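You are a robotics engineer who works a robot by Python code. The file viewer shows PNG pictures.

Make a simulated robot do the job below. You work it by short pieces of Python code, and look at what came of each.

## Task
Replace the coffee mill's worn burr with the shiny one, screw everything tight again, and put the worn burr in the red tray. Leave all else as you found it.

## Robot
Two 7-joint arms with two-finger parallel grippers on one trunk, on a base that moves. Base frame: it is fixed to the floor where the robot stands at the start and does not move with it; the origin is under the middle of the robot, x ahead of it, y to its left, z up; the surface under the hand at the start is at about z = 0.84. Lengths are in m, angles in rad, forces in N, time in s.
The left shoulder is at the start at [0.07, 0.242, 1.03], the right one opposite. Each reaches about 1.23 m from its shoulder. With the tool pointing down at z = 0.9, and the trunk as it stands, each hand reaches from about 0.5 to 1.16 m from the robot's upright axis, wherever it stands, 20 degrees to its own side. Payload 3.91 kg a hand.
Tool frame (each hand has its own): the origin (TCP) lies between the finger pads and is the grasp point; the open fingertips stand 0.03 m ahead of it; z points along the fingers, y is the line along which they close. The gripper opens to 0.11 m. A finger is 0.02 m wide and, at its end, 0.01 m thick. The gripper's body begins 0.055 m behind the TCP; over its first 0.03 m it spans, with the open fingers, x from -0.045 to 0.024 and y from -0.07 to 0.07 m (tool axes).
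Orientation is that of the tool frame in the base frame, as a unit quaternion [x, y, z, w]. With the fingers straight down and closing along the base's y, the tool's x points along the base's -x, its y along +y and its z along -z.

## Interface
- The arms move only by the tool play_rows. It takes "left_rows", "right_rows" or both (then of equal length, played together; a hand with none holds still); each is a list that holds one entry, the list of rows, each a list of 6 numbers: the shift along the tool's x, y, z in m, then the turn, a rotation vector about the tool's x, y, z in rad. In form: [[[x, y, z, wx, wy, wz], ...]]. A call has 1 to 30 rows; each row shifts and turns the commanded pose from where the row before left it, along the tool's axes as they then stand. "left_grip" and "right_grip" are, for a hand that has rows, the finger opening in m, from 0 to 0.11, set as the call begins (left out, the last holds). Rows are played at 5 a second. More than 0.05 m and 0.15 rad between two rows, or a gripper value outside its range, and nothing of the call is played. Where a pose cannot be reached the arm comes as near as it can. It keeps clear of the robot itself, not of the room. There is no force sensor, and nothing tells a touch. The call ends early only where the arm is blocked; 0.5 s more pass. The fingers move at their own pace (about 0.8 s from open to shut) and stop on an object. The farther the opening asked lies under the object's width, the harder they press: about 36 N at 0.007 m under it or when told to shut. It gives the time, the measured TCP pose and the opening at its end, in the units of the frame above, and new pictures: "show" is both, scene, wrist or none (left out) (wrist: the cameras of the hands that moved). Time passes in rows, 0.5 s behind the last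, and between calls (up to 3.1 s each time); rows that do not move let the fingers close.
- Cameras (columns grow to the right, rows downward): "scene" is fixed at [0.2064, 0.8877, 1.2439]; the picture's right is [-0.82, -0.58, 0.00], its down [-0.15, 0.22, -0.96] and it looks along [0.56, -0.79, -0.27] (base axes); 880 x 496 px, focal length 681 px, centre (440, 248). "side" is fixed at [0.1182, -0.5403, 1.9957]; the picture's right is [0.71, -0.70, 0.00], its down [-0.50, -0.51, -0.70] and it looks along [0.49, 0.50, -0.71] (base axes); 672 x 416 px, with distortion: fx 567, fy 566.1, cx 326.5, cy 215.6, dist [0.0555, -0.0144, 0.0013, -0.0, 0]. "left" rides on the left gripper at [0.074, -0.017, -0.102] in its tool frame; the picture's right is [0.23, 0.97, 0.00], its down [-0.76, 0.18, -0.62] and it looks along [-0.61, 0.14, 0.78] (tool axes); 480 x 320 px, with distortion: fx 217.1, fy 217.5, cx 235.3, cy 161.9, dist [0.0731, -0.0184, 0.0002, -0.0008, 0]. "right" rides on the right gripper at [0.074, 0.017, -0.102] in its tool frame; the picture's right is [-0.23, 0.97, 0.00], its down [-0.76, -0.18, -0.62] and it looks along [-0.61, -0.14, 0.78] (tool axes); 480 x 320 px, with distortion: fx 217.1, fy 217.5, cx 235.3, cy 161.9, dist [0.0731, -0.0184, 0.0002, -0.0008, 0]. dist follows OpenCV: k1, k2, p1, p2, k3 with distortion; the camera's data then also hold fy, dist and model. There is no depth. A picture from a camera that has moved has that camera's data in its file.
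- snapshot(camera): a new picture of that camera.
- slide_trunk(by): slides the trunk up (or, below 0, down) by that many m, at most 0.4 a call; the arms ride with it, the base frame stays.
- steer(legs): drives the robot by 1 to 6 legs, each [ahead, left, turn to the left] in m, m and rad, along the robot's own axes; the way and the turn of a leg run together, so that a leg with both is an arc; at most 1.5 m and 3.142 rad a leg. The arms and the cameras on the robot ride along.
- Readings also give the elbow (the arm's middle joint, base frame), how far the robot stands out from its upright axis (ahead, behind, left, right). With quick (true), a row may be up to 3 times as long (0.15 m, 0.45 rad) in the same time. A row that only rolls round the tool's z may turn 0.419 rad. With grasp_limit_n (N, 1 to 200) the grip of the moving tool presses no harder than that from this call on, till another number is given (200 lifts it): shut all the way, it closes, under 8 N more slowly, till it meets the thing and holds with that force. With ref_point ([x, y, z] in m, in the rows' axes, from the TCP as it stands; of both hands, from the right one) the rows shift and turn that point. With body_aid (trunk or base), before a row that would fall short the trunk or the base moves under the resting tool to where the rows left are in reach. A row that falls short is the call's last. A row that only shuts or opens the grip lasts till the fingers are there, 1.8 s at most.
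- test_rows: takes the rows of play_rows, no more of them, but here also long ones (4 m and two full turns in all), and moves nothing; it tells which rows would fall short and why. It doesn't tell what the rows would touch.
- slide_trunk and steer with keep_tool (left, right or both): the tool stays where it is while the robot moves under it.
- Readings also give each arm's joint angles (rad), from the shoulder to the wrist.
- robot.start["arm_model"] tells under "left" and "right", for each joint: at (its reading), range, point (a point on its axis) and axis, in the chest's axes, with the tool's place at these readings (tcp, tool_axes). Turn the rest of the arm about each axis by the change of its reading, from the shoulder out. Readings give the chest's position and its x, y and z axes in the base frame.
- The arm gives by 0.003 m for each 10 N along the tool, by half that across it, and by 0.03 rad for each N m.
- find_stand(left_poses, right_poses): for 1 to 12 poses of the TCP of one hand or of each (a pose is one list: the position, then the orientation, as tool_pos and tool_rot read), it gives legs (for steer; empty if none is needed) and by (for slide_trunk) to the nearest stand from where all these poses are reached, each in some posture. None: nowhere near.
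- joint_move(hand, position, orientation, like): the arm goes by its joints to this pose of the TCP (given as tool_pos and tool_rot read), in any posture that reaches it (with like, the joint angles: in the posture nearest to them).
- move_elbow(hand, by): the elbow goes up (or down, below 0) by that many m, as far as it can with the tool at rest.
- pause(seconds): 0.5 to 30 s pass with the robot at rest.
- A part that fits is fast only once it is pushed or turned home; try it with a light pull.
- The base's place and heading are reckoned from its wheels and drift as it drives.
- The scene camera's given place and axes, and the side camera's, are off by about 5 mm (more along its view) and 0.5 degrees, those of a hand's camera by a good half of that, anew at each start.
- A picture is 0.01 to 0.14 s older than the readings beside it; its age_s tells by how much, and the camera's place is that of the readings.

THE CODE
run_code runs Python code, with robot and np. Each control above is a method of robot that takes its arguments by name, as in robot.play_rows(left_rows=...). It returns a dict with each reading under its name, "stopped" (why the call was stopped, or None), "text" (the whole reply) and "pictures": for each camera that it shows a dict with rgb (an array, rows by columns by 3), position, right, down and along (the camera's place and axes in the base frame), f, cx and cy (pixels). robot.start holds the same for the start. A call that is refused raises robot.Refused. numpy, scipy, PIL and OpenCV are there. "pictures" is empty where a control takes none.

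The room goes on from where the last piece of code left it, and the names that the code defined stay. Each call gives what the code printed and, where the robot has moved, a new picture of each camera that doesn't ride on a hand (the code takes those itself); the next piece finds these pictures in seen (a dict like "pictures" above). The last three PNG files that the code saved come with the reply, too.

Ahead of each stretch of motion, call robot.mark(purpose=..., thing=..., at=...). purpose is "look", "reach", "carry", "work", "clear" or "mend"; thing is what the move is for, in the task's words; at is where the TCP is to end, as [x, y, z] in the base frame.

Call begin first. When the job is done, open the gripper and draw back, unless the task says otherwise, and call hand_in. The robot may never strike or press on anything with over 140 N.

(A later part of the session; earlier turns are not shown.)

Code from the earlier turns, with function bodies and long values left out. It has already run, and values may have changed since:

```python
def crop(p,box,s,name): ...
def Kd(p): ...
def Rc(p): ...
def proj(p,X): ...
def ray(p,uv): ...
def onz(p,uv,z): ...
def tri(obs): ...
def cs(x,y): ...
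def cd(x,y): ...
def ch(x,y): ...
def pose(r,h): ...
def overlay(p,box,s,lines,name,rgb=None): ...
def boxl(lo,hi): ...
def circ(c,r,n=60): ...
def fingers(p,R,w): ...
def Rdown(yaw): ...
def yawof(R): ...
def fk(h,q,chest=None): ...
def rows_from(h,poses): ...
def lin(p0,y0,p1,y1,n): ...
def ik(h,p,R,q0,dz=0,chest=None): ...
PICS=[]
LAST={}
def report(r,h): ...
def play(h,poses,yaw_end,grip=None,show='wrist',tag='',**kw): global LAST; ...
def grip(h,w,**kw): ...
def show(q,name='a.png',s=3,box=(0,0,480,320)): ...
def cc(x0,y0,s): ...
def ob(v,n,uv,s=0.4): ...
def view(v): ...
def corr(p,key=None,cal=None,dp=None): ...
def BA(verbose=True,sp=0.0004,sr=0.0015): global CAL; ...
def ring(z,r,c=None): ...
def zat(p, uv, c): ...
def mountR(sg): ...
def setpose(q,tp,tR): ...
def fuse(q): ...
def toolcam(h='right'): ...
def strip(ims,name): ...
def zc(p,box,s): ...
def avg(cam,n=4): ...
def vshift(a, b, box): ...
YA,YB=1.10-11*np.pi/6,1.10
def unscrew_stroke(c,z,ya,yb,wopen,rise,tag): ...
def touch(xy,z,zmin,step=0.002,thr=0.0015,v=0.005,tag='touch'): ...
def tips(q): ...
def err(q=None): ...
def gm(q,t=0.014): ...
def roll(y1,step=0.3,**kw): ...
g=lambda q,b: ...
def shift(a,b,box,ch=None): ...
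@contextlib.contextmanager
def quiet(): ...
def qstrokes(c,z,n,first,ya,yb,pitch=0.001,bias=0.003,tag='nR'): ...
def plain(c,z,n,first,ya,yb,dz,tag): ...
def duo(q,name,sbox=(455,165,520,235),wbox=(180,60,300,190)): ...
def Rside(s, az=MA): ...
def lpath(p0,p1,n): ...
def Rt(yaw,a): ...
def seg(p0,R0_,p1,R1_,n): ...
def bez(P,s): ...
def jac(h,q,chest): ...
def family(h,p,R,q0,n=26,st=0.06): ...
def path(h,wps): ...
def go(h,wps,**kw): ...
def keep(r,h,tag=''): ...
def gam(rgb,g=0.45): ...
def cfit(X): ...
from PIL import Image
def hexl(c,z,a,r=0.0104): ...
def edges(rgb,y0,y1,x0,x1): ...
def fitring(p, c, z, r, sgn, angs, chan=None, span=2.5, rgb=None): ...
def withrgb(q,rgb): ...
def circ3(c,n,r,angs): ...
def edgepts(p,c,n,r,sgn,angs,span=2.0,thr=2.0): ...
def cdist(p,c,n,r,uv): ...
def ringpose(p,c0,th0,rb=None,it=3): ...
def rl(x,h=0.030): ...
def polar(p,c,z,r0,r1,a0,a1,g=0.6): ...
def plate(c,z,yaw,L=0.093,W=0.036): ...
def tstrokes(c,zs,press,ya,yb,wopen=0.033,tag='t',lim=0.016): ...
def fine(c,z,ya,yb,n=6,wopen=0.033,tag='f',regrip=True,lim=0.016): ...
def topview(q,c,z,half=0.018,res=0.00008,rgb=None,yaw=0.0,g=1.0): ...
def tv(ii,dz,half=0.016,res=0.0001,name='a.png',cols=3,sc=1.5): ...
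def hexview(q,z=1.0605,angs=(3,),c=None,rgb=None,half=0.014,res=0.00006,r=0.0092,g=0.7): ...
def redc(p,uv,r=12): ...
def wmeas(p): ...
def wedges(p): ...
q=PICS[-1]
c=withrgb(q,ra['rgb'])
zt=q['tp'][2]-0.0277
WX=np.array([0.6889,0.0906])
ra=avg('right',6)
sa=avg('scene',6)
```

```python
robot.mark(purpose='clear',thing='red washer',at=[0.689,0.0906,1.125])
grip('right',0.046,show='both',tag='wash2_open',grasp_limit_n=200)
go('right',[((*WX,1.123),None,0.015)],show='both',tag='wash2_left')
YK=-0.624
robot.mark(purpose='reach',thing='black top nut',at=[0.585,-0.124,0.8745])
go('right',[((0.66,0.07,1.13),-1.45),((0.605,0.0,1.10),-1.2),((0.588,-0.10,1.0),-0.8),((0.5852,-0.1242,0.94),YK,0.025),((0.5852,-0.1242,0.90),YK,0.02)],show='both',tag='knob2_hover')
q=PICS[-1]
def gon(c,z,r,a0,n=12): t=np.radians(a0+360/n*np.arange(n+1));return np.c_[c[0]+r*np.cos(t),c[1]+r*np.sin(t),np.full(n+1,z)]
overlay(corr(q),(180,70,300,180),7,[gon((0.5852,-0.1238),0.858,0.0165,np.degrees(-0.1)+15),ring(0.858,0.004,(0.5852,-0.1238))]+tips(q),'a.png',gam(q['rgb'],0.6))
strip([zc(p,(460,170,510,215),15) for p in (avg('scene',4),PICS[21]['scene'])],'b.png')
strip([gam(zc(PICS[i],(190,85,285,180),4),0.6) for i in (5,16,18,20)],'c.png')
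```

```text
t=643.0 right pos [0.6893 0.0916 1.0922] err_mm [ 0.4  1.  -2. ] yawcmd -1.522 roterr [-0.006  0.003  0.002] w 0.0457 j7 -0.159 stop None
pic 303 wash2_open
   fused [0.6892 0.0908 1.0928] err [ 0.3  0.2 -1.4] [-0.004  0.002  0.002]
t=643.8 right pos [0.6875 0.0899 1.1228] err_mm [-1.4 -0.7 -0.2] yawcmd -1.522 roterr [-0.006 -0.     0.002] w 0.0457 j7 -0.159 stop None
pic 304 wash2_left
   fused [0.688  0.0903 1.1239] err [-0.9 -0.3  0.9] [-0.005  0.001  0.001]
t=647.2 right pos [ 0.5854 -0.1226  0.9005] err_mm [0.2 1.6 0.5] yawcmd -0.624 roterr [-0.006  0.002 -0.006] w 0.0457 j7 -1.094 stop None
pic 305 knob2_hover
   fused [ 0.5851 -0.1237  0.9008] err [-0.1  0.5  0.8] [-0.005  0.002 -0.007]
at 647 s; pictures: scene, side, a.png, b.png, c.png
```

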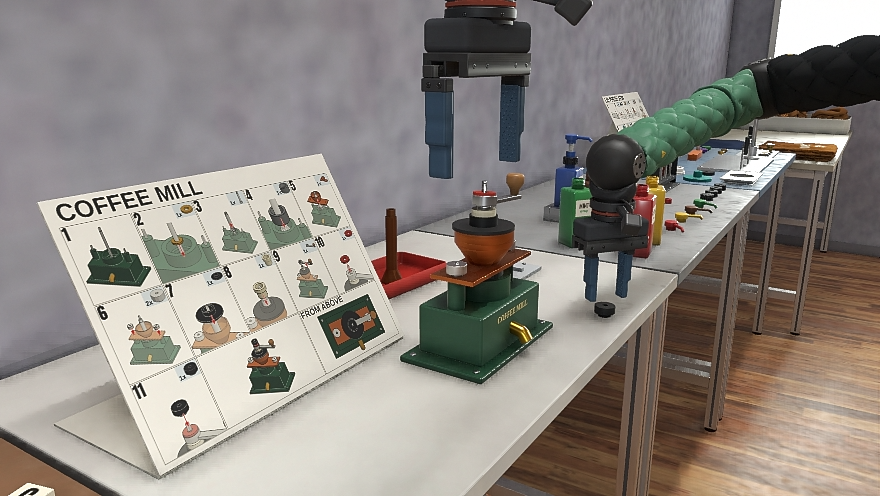

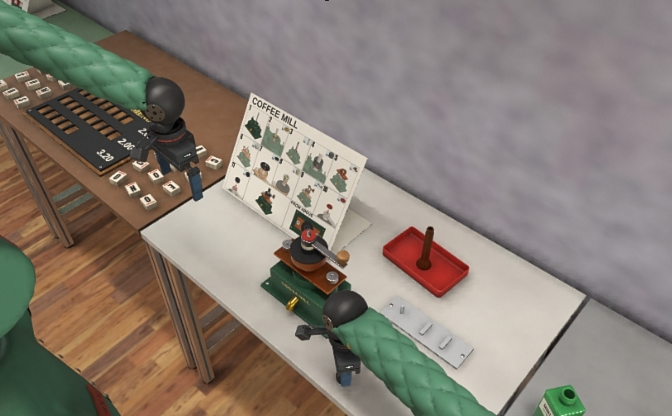

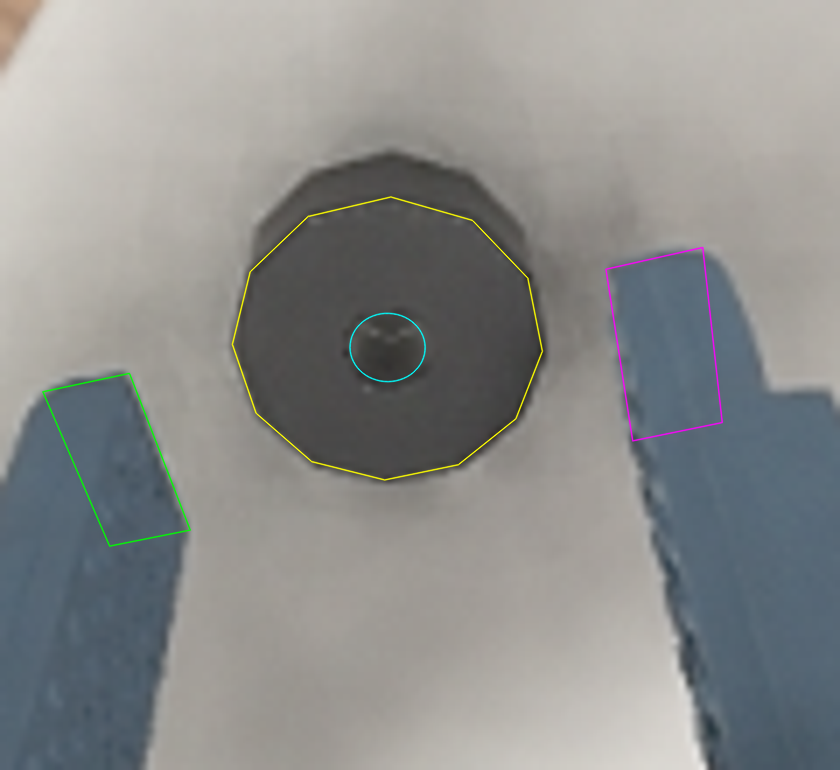

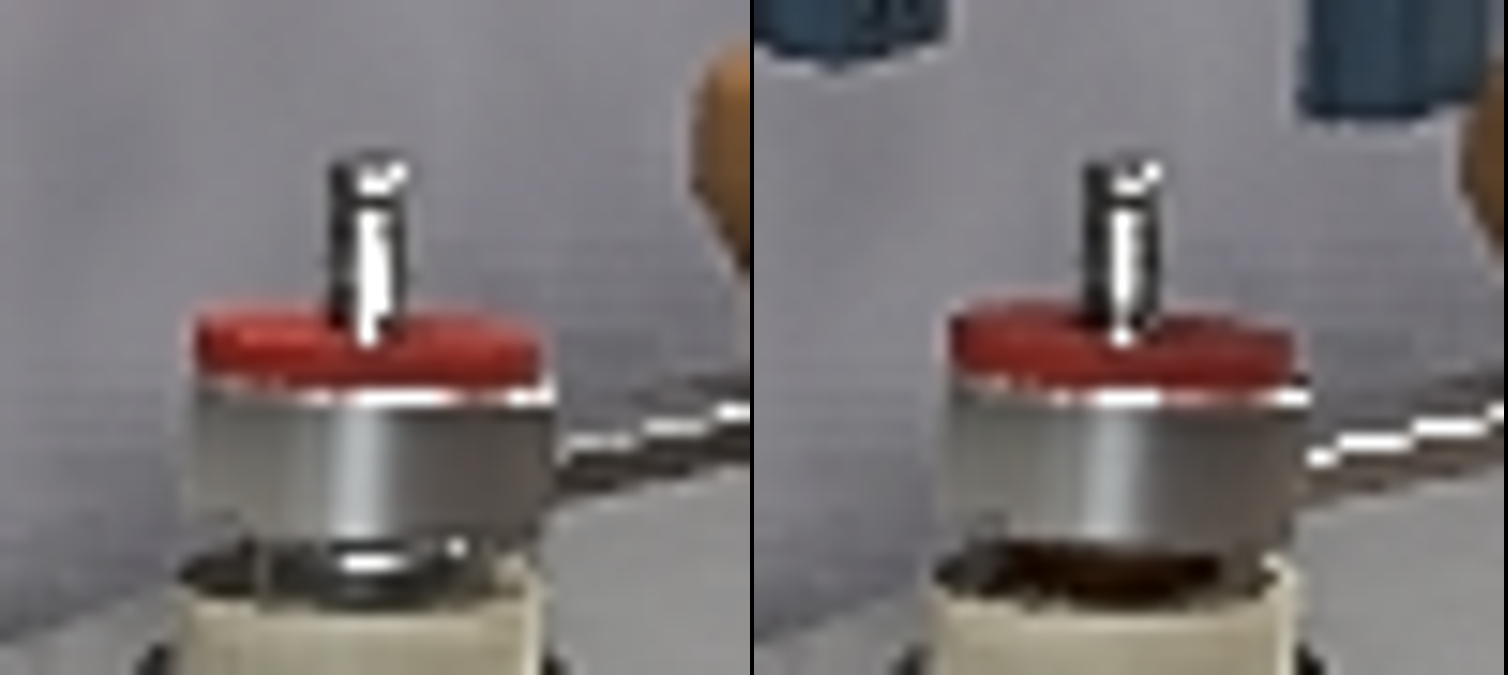

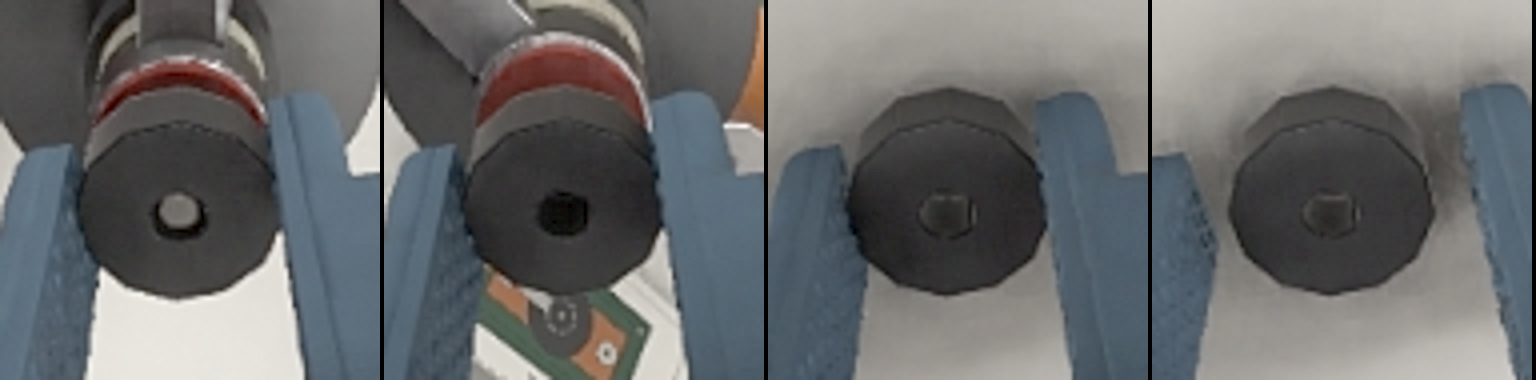

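```python
KP=(0.5852,-0.1243)
go('right',[((*KP,0.8738),None,0.01)],show=None)
grip('right',0.0,show='both',tag='knob2_grip');iK2=len(PICS)-1
robot.mark(purpose='carry',thing='black top nut onto the spindle',at=[0.689,0.0906,1.104])
KX=np.array([0.6895,0.0901])
go('right',[((*KP,0.89),None,0.008),((0.59,-0.11,1.0),-0.25),((0.60,-0.07,1.08),0.15),((0.635,0.02,1.138),0.65),((0.68,0.082,1.14),1.0),((*KX,1.133),YB,0.012),((*KX,1.1205),None,0.005)],show='both',tag='knob2_over')
ra=avg('right',6);sa=avg('scene',6);q=PICS[-1];c=withrgb(q,ra['rgb'])
strip([gam(zc(p,(190,85,285,180),5.3),0.6) for p in (PICS[iK2],ra,PICS[16])],'a.png')
strip([zc(p,(460,155,510,215),14) for p in (sa,PICS[16]['scene'])],'b.png')
```

```text
t=648.2 right pos [ 0.5847 -0.1232  0.8737] err_mm [-0.5  1.1 -0.1] yawcmd -0.624 roterr [-0.006  0.002 -0.006] w 0.0457 j7 -1.096 stop None
t=649.0 right pos [ 0.586  -0.1227  0.8763] err_mm [0.8 1.6 2.5] yawcmd -0.624 roterr [-0.007  0.004 -0.006] w 0.0318 j7 -1.094 stop None
pic 306 knob2_grip
   fused [ 0.5858 -0.1225  0.8757] err [0.6 1.8 1.9] [-0.006  0.003 -0.007]
t=653.8 right pos [0.6908 0.091  1.1184] err_mm [ 1.3  0.9 -2.1] yawcmd 1.100 roterr [-0.005 -0.003 -0.002] w 0.0318 j7 -2.777 stop None
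pic 307 knob2_over
   fused [0.6903 0.0911 1.1197] err [ 0.8  1.  -0.8] [-0.006 -0.002 -0.002]
at 654 s; pictures: scene, side, a.png, b.png
```

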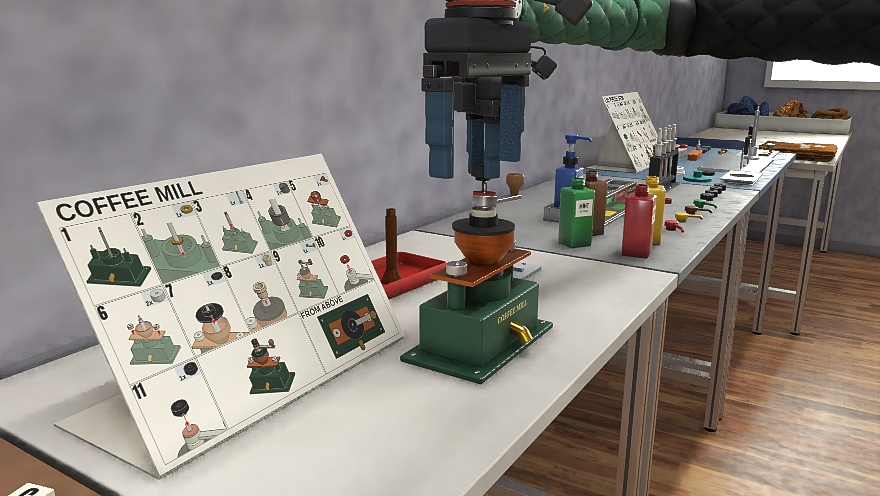

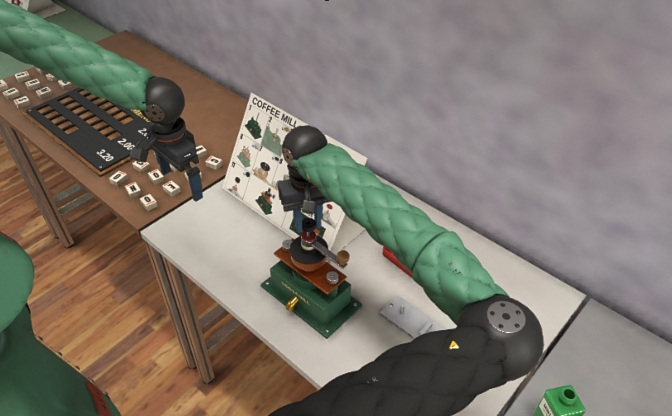

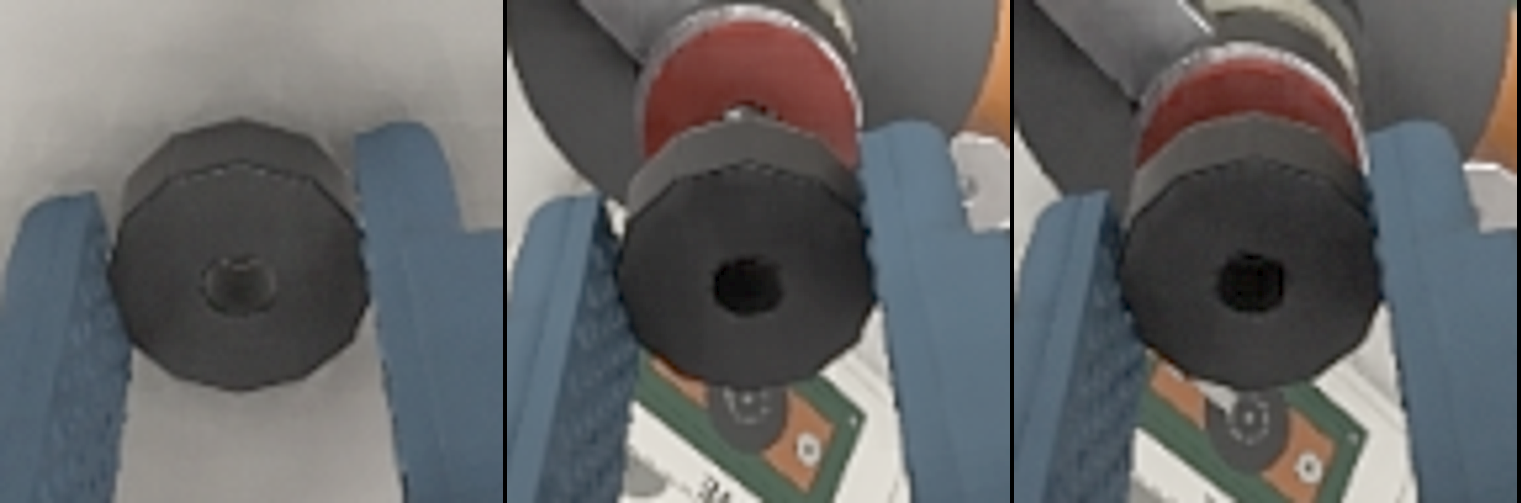

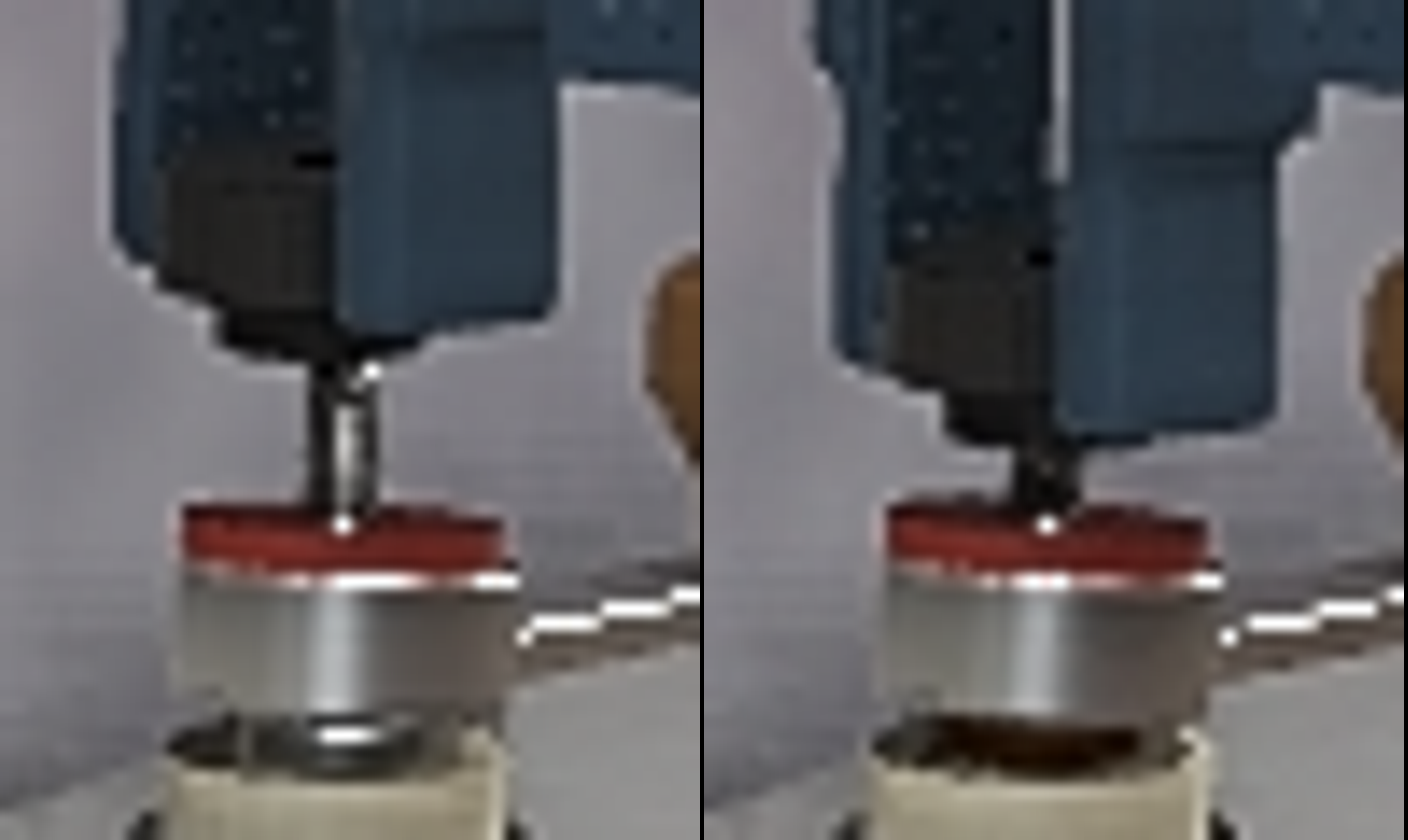

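```python
KX=np.array([0.6878,0.0887])
go('right',[((*KX,1.1203),None)],show='both',tag='knob2_over2')
sa=avg('scene',6);ra=avg('right',6);q=PICS[-1];c=withrgb(q,ra['rgb'])
strip([zc(p,(460,155,510,215),14) for p in (sa,PICS[16]['scene'])],'b.png')
q16=PICS[16]
strip([overlay(cc_,(205,85,270,165),10,[ring(1.066,0.0158),ring(1.066,0.0056),ring(tp[2]-0.0165,0.0042),ring(1.0445,0.0165)],None,gam(cc_['rgb'],0.6)) for cc_,tp in ((c,q['tp']-[0,0,0.0012]),(corr(q16),q16['tp']))],'a.png')
```

```text
t=654.3 right pos [0.6875 0.0895 1.1183] err_mm [-0.3  0.8 -2. ] yawcmd 1.100 roterr [-0.005 -0.003 -0.002] w 0.0318 j7 -2.773 stop None
pic 308 knob2_over2
   fused [0.6875 0.09   1.1191] err [-0.3  1.3 -1.2] [-0.006 -0.003 -0.001]
at 654 s; pictures: scene, side, b.png, a.png
```

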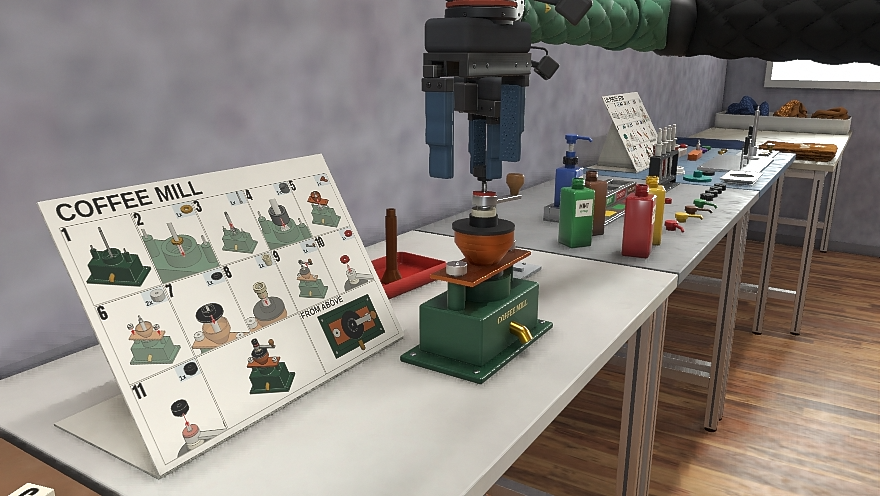

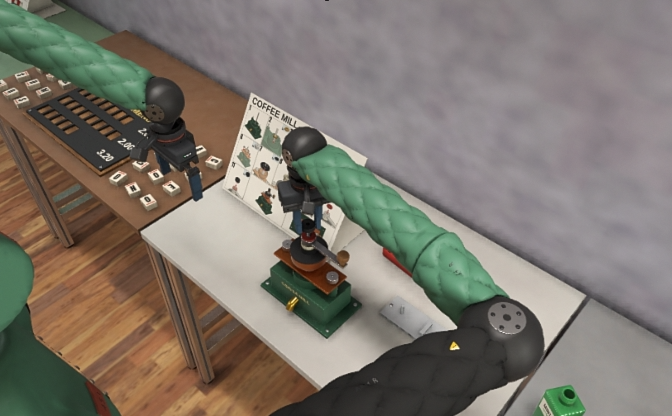

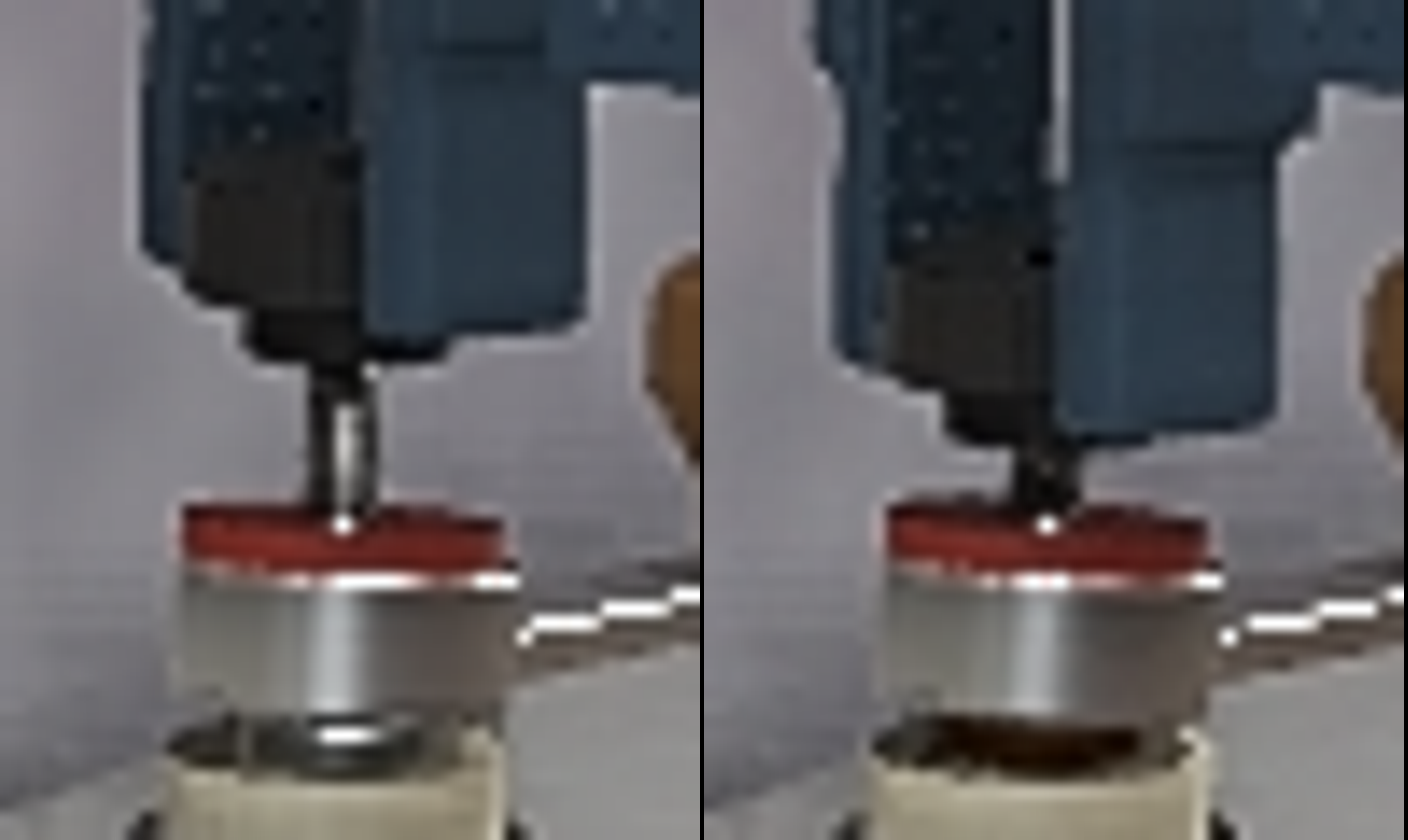

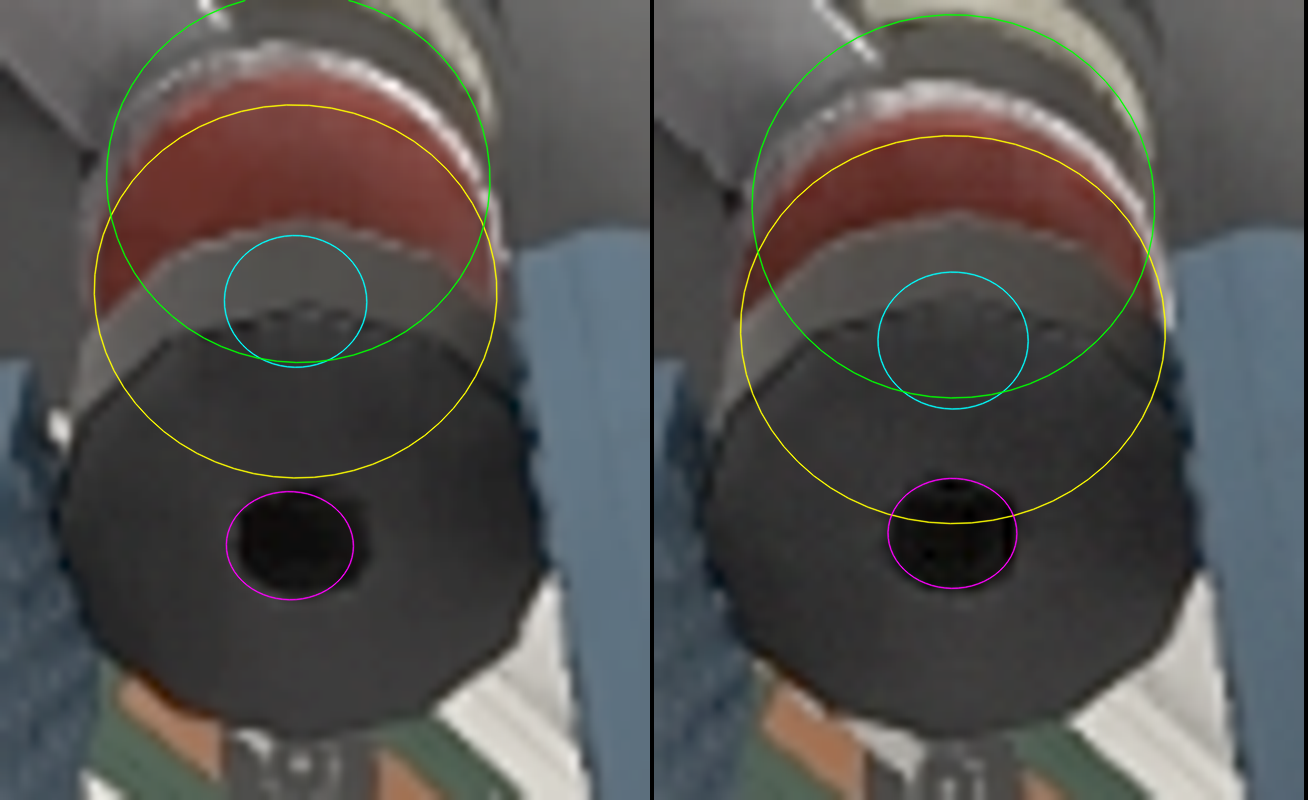

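```python
KX=np.array([0.6882,0.0884])
go('right',[((*KX,1.114),None,0.0025)],show='both',tag='knob2_in1')
if err()[2]<0.0012:
    go('right',[((0.6884,0.0888,1.103),None,0.003)],show='both',tag='knob2_in2')
sa=avg('scene',6)
strip([zc(p,(460,155,510,215),10) for p in (sa,PICS[14]['scene'],PICS[16]['scene'])],'b.png')
strip([gam(zc(p,(190,85,285,180),5.3),0.6) for p in (PICS[308],PICS[-1],PICS[14])],'a.png')
```

```text
t=655.2 right pos [0.6871 0.0904 1.1131] err_mm [-1.1  2.  -0.9] yawcmd 1.100 roterr [-0.005 -0.003 -0.002] w 0.0318 j7 -2.773 stop None
pic 309 knob2_in1
   fused [0.688  0.0908 1.1138] err [-0.2  2.4 -0.2] [-0.006 -0.003 -0.002]
t=656.2 right pos [0.6883 0.0908 1.1072] err_mm [-0.1  2.   4.2] yawcmd 1.100 roterr [-0.002 -0.004 -0.002] w 0.0318 j7 -2.777 stop None
pic 310 knob2_in2
   fused [0.6885 0.0901 1.1076] err [0.1 1.3 4.6] [-0.003 -0.003 -0.003]
at 656 s; pictures: scene, side, b.png, a.png
```

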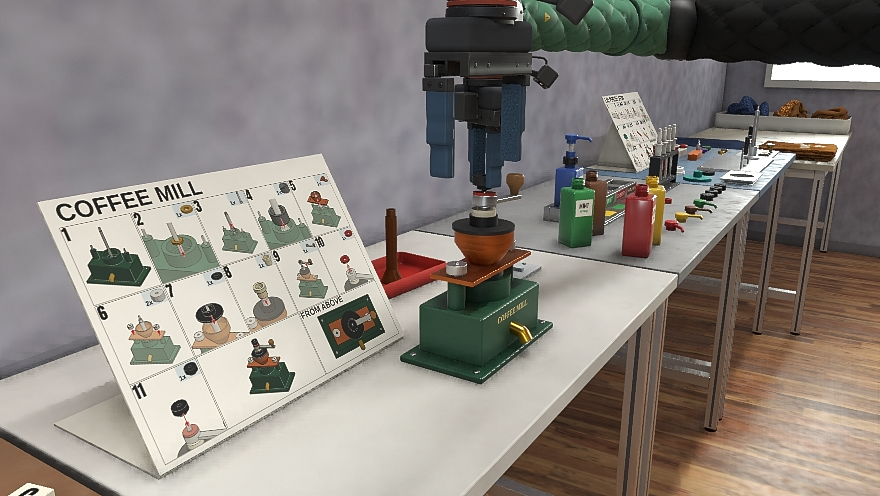

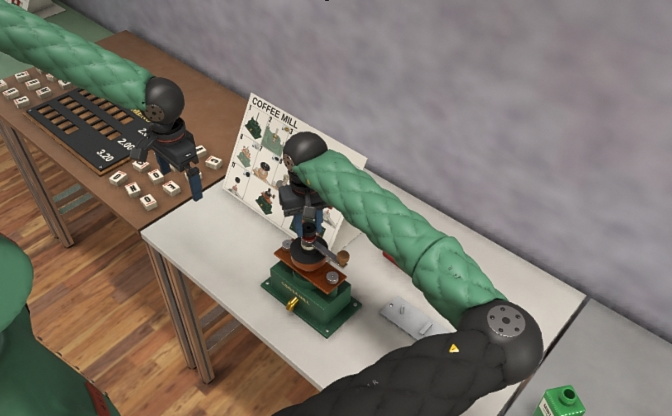

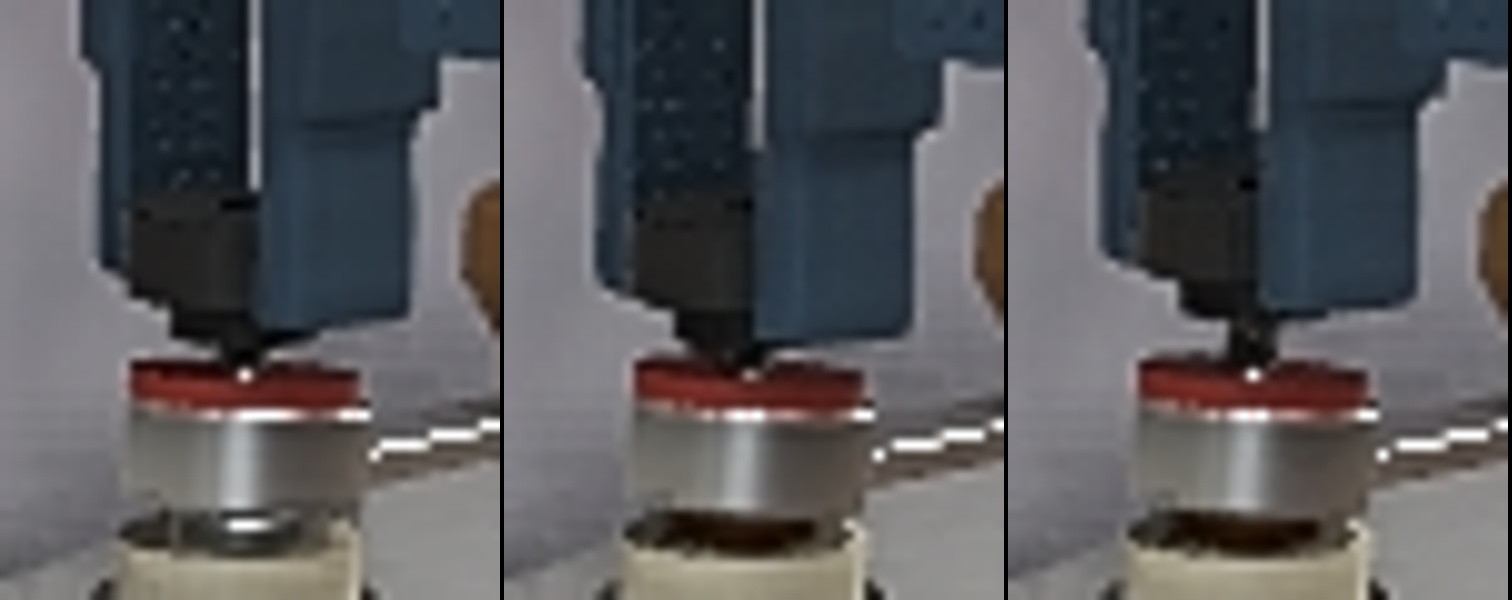

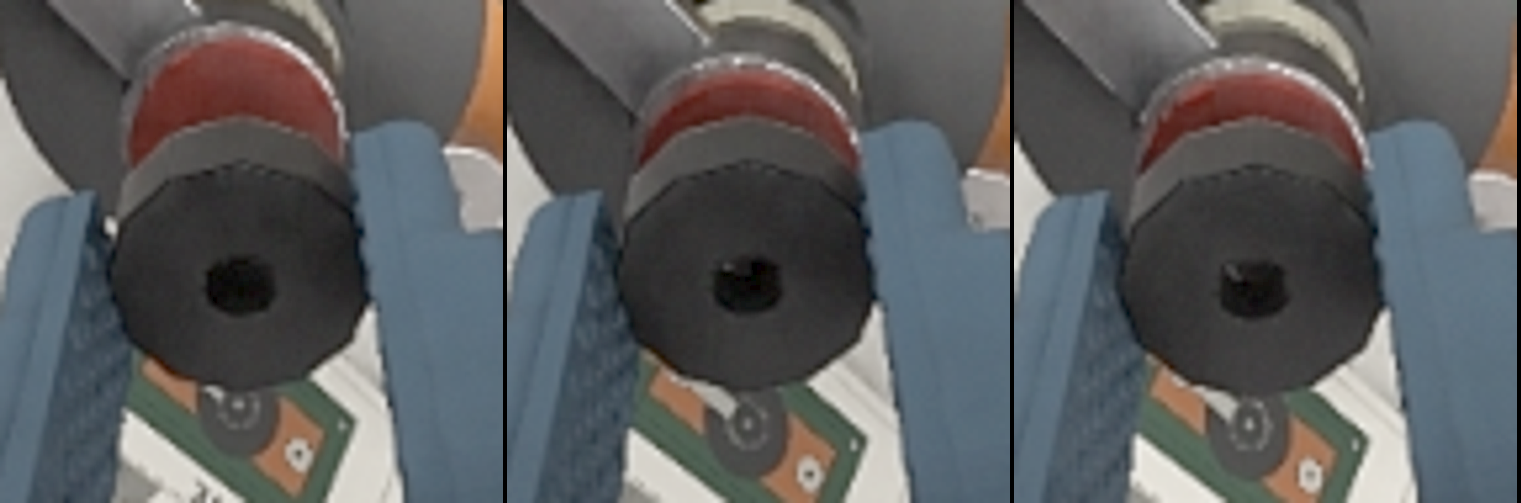

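```python
import inspect
print(len(PICS))
for i in (3,4,5,6,7,8,9,10,11,12,13,14,15,16,308,309,310):
    q=PICS[i]; print(i,q.get('tag'),np.round(q['tp'],4),np.round(q['cmd'][0],4), q.get('w'))
print(PICS[-1].keys())
Image.fromarray(PICS[310]['rgb']).resize((960,640),Image.BICUBIC).save('a.png')
s=robot.snapshot(camera='scene')['pictures']['scene']['rgb']
s0=robot.start['pictures']['scene']['rgb']
a=Image.fromarray(s).crop((420,120,570,260)).resize((750,700),Image.BICUBIC)
b=Image.fromarray(s0).crop((420,120,570,260)).resize((750,700),Image.BICUBIC)
Image.fromarray(np.hstack([np.array(a),np.array(b)])).save('b.png')
```

```text
311
3 C [0.6883 0.0996 1.1408] [0.69  0.098 1.14 ] 0.06
4 knob_pre [0.6881 0.0931 1.0996] [0.6888 0.0919 1.099 ] 0.0501
5 knob_grip [0.6889 0.0912 1.0979] [0.6897 0.0899 1.099 ] 0.0319
6 k1 [0.6879 0.0899 1.0998] [0.6897 0.0899 1.099 ] 0.0319
7 k2 [0.689  0.0892 1.0995] [0.6897 0.0899 1.1   ] 0.0319
8 k3 [0.6894 0.0912 1.0996] [0.6897 0.0899 1.102 ] 0.0319
9 k4_open [0.6894 0.0896 1.1001] [0.6897 0.0899 1.1005] 0.0441
10 k4 [0.6893 0.0892 1.1014] [0.6897 0.0899 1.1045] 0.0319
11 k5_open [0.6887 0.0908 1.1018] [0.6897 0.0899 1.1018] 0.0439
12 k5 [0.6897 0.0906 1.1038] [0.6897 0.0899 1.1058] 0.0319
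13 k6_open [0.6895 0.0898 1.1046] [0.6897 0.0899 1.1031] 0.0438
14 k6 [0.6894 0.0905 1.1045] [0.6897 0.0899 1.1071] 0.0318
15 k7_open [0.6888 0.0914 1.1052] [0.6897 0.0899 1.1045] 0.0439
16 k7 [0.6891 0.0908 1.109 ] [0.6897 0.0899 1.1085] 0.032
308 knob2_over2 [0.6875 0.09   1.1191] [0.6878 0.0887 1.1203] 0.0318
309 knob2_in1 [0.688  0.0908 1.1138] [0.6882 0.0884 1.114 ] 0.0318
310 knob2_in2 [0.6885 0.0901 1.1076] [0.6884 0.0888 1.103 ] 0.0318
dict_keys(['position', 'right', 'down', 'along', 'f', 'cx', 'cy', 'fy', 'dist', 'model', 'age_s', 'rgb', 'tp', 'tR', 'w', 'h', 'tag', 'cmd', 'scene', 'raw', 'Rcmd'])
at 656 s; pictures: a.png, b.png
```

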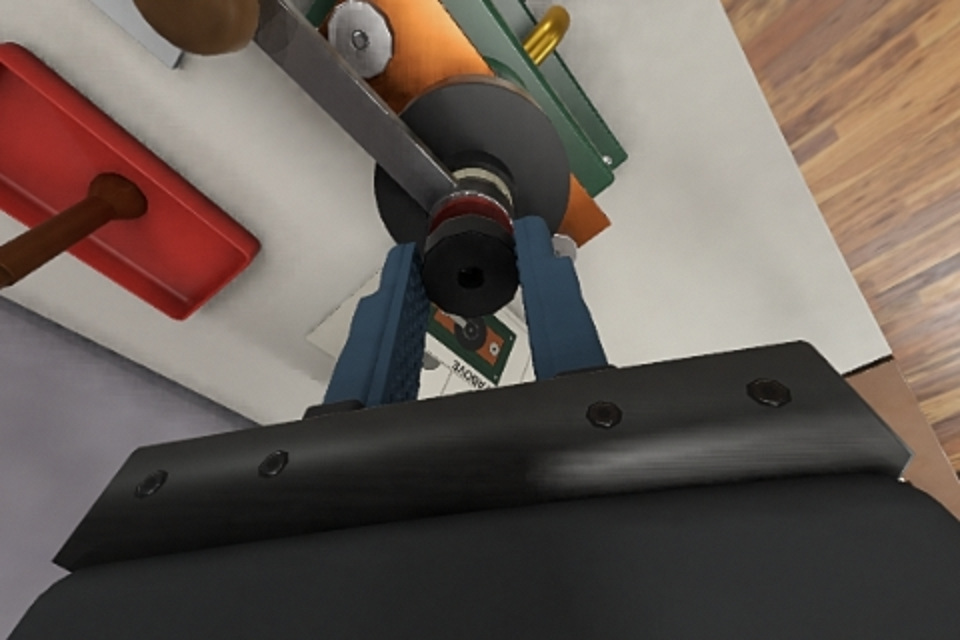

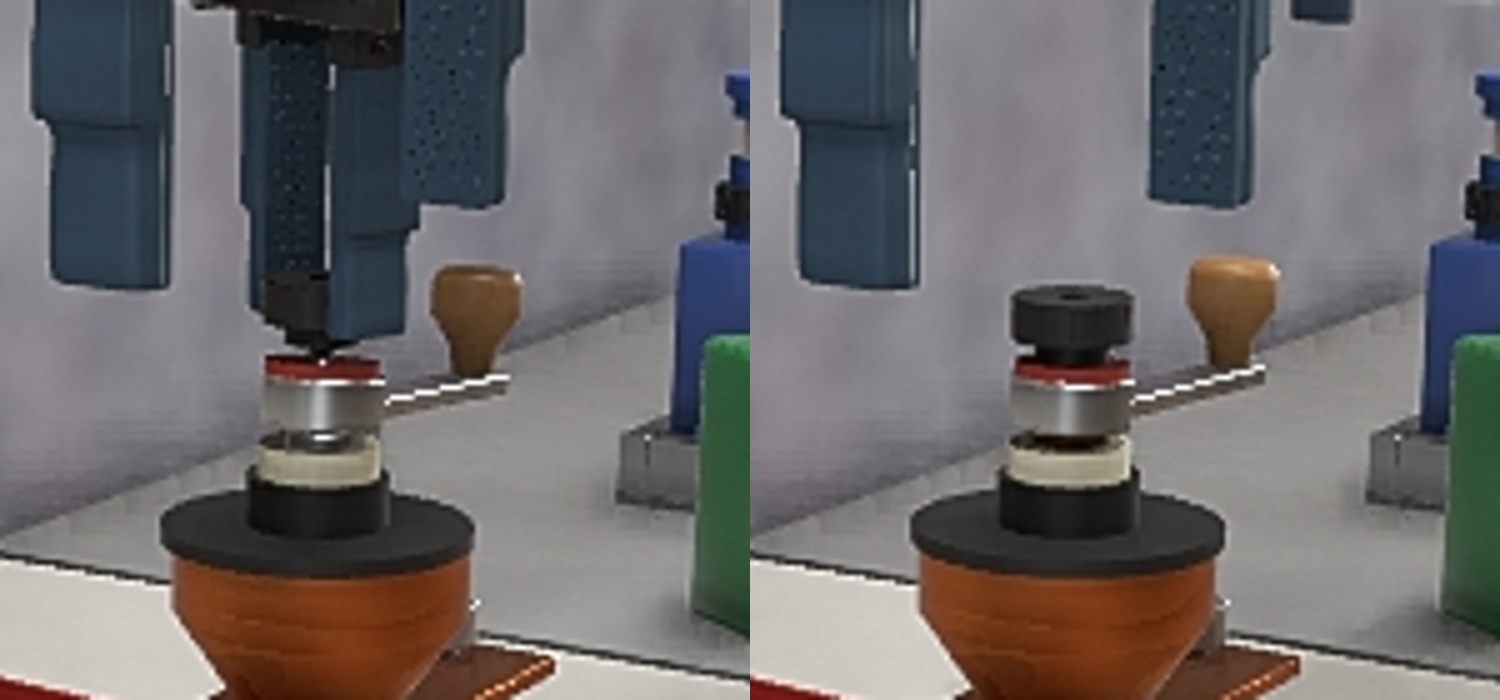

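```python
robot.mark(purpose='work',thing="coffee mill's top nut",at=[0.689,0.0902,1.103])
go('right',[((0.6888,0.0898,1.1032),None),(None,YA)],show='both',tag='top_t1')
q=PICS[-1];print(np.round((q['tR']*Rdown(YA).inv()).as_rotvec(),3),LAST['right_width'])
Image.fromarray(q['rgb']).resize((960,640),Image.BICUBIC).save('a.png')
def sc(i,box=(455,155,535,230),z=8):
    s=PICS[i]['scene'] if isinstance(i,int) else i
    s=s['rgb'] if isinstance(s,dict) else s
    im=Image.fromarray(s).crop(box);return np.array(im.resize((im.width*z,im.height*z),Image.BICUBIC))
Image.fromarray(np.hstack([sc(310),sc(len(PICS)-1),sc(s0)])).save('b.png')
```

```text
t=659.9 right pos [0.6893 0.0893 1.1053] err_mm [ 0.5 -0.5  2.1] yawcmd -4.660 roterr [-0.003 -0.    -0.005] w 0.0318 j7 2.974 stop None
pic 311 top_t1
   fused [0.6893 0.0895 1.1061] err [ 0.5 -0.3  2.9] [-0.004  0.002 -0.004]
[-0.004  0.002 -0.004] 0.0318
at 660 s; pictures: scene, side, a.png, b.png
```

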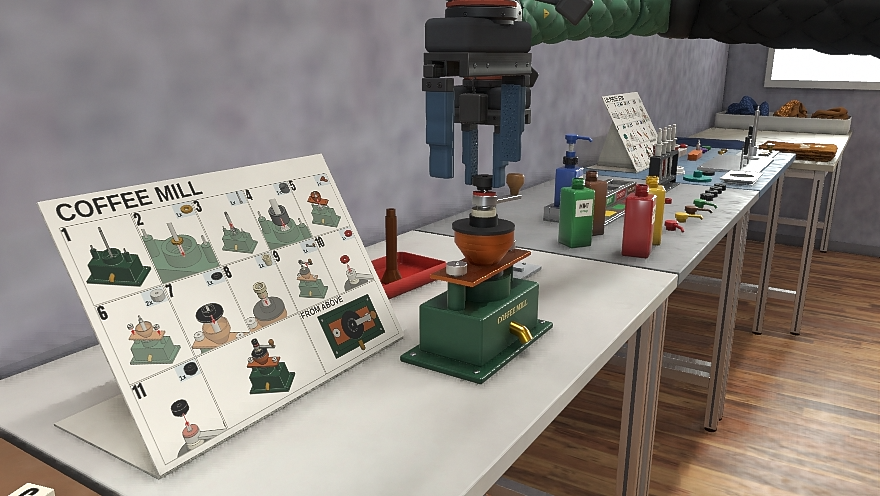

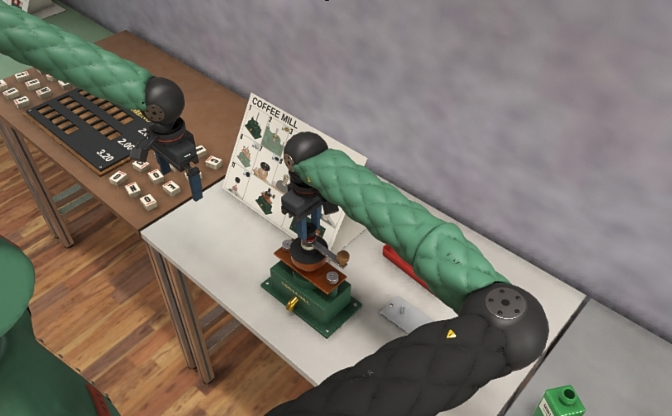

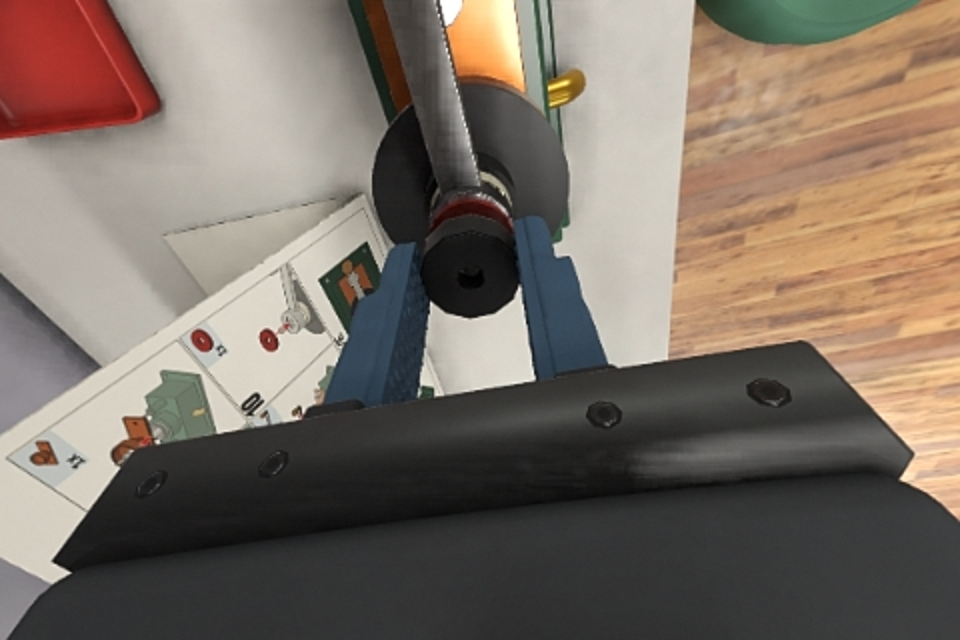

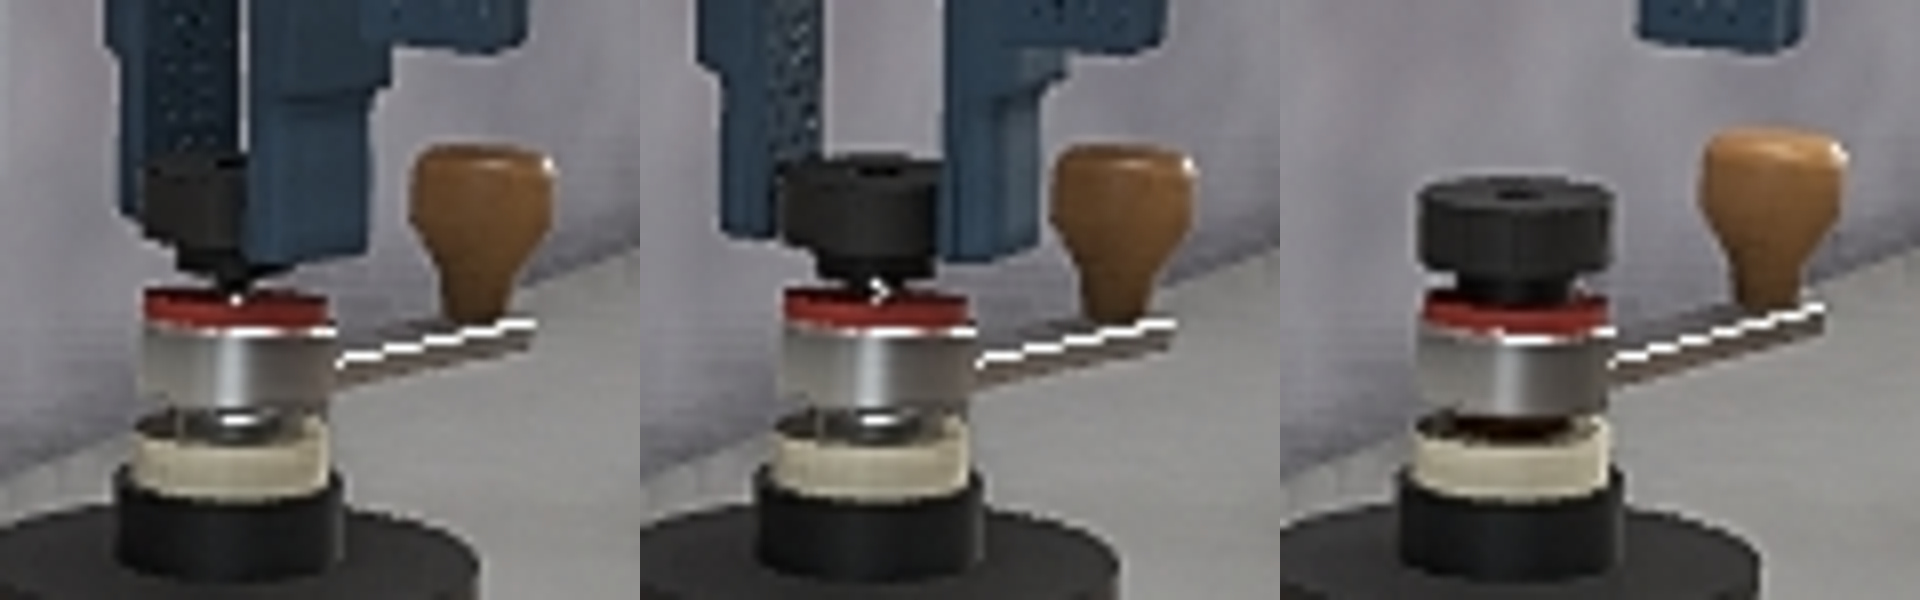

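```python
C=(0.6892,0.0903)
robot.mark(purpose='work',thing="coffee mill's top nut",at=[*C,1.101])
n0=len(PICS)
r=tstrokes(C,[1.1040,1.1028],[0.0015,0.0015],YB,YA,wopen=0.044,tag='top_t')
print(r)
Image.fromarray(PICS[-1]['rgb']).resize((960,640),Image.BICUBIC).save('a.png')
Image.fromarray(np.hstack([sc(n0+1),sc(len(PICS)-1),sc(s0)])).save('b.png')
```

```text
z 1.1040 w 0.032->0.032 closed [0.6901 0.0915 1.1031] end [0.6896 0.0924 1.1028] dz -0.3 [-0.    -0.004 -0.005] 313
z 1.1028 w 0.032->0.032 closed [0.6896 0.0919 1.1031] end [0.6894 0.0914 1.1021] dz -1.0 [-0.002 -0.001 -0.007] 315
False
at 678 s; pictures: scene, side, a.png, b.png
```

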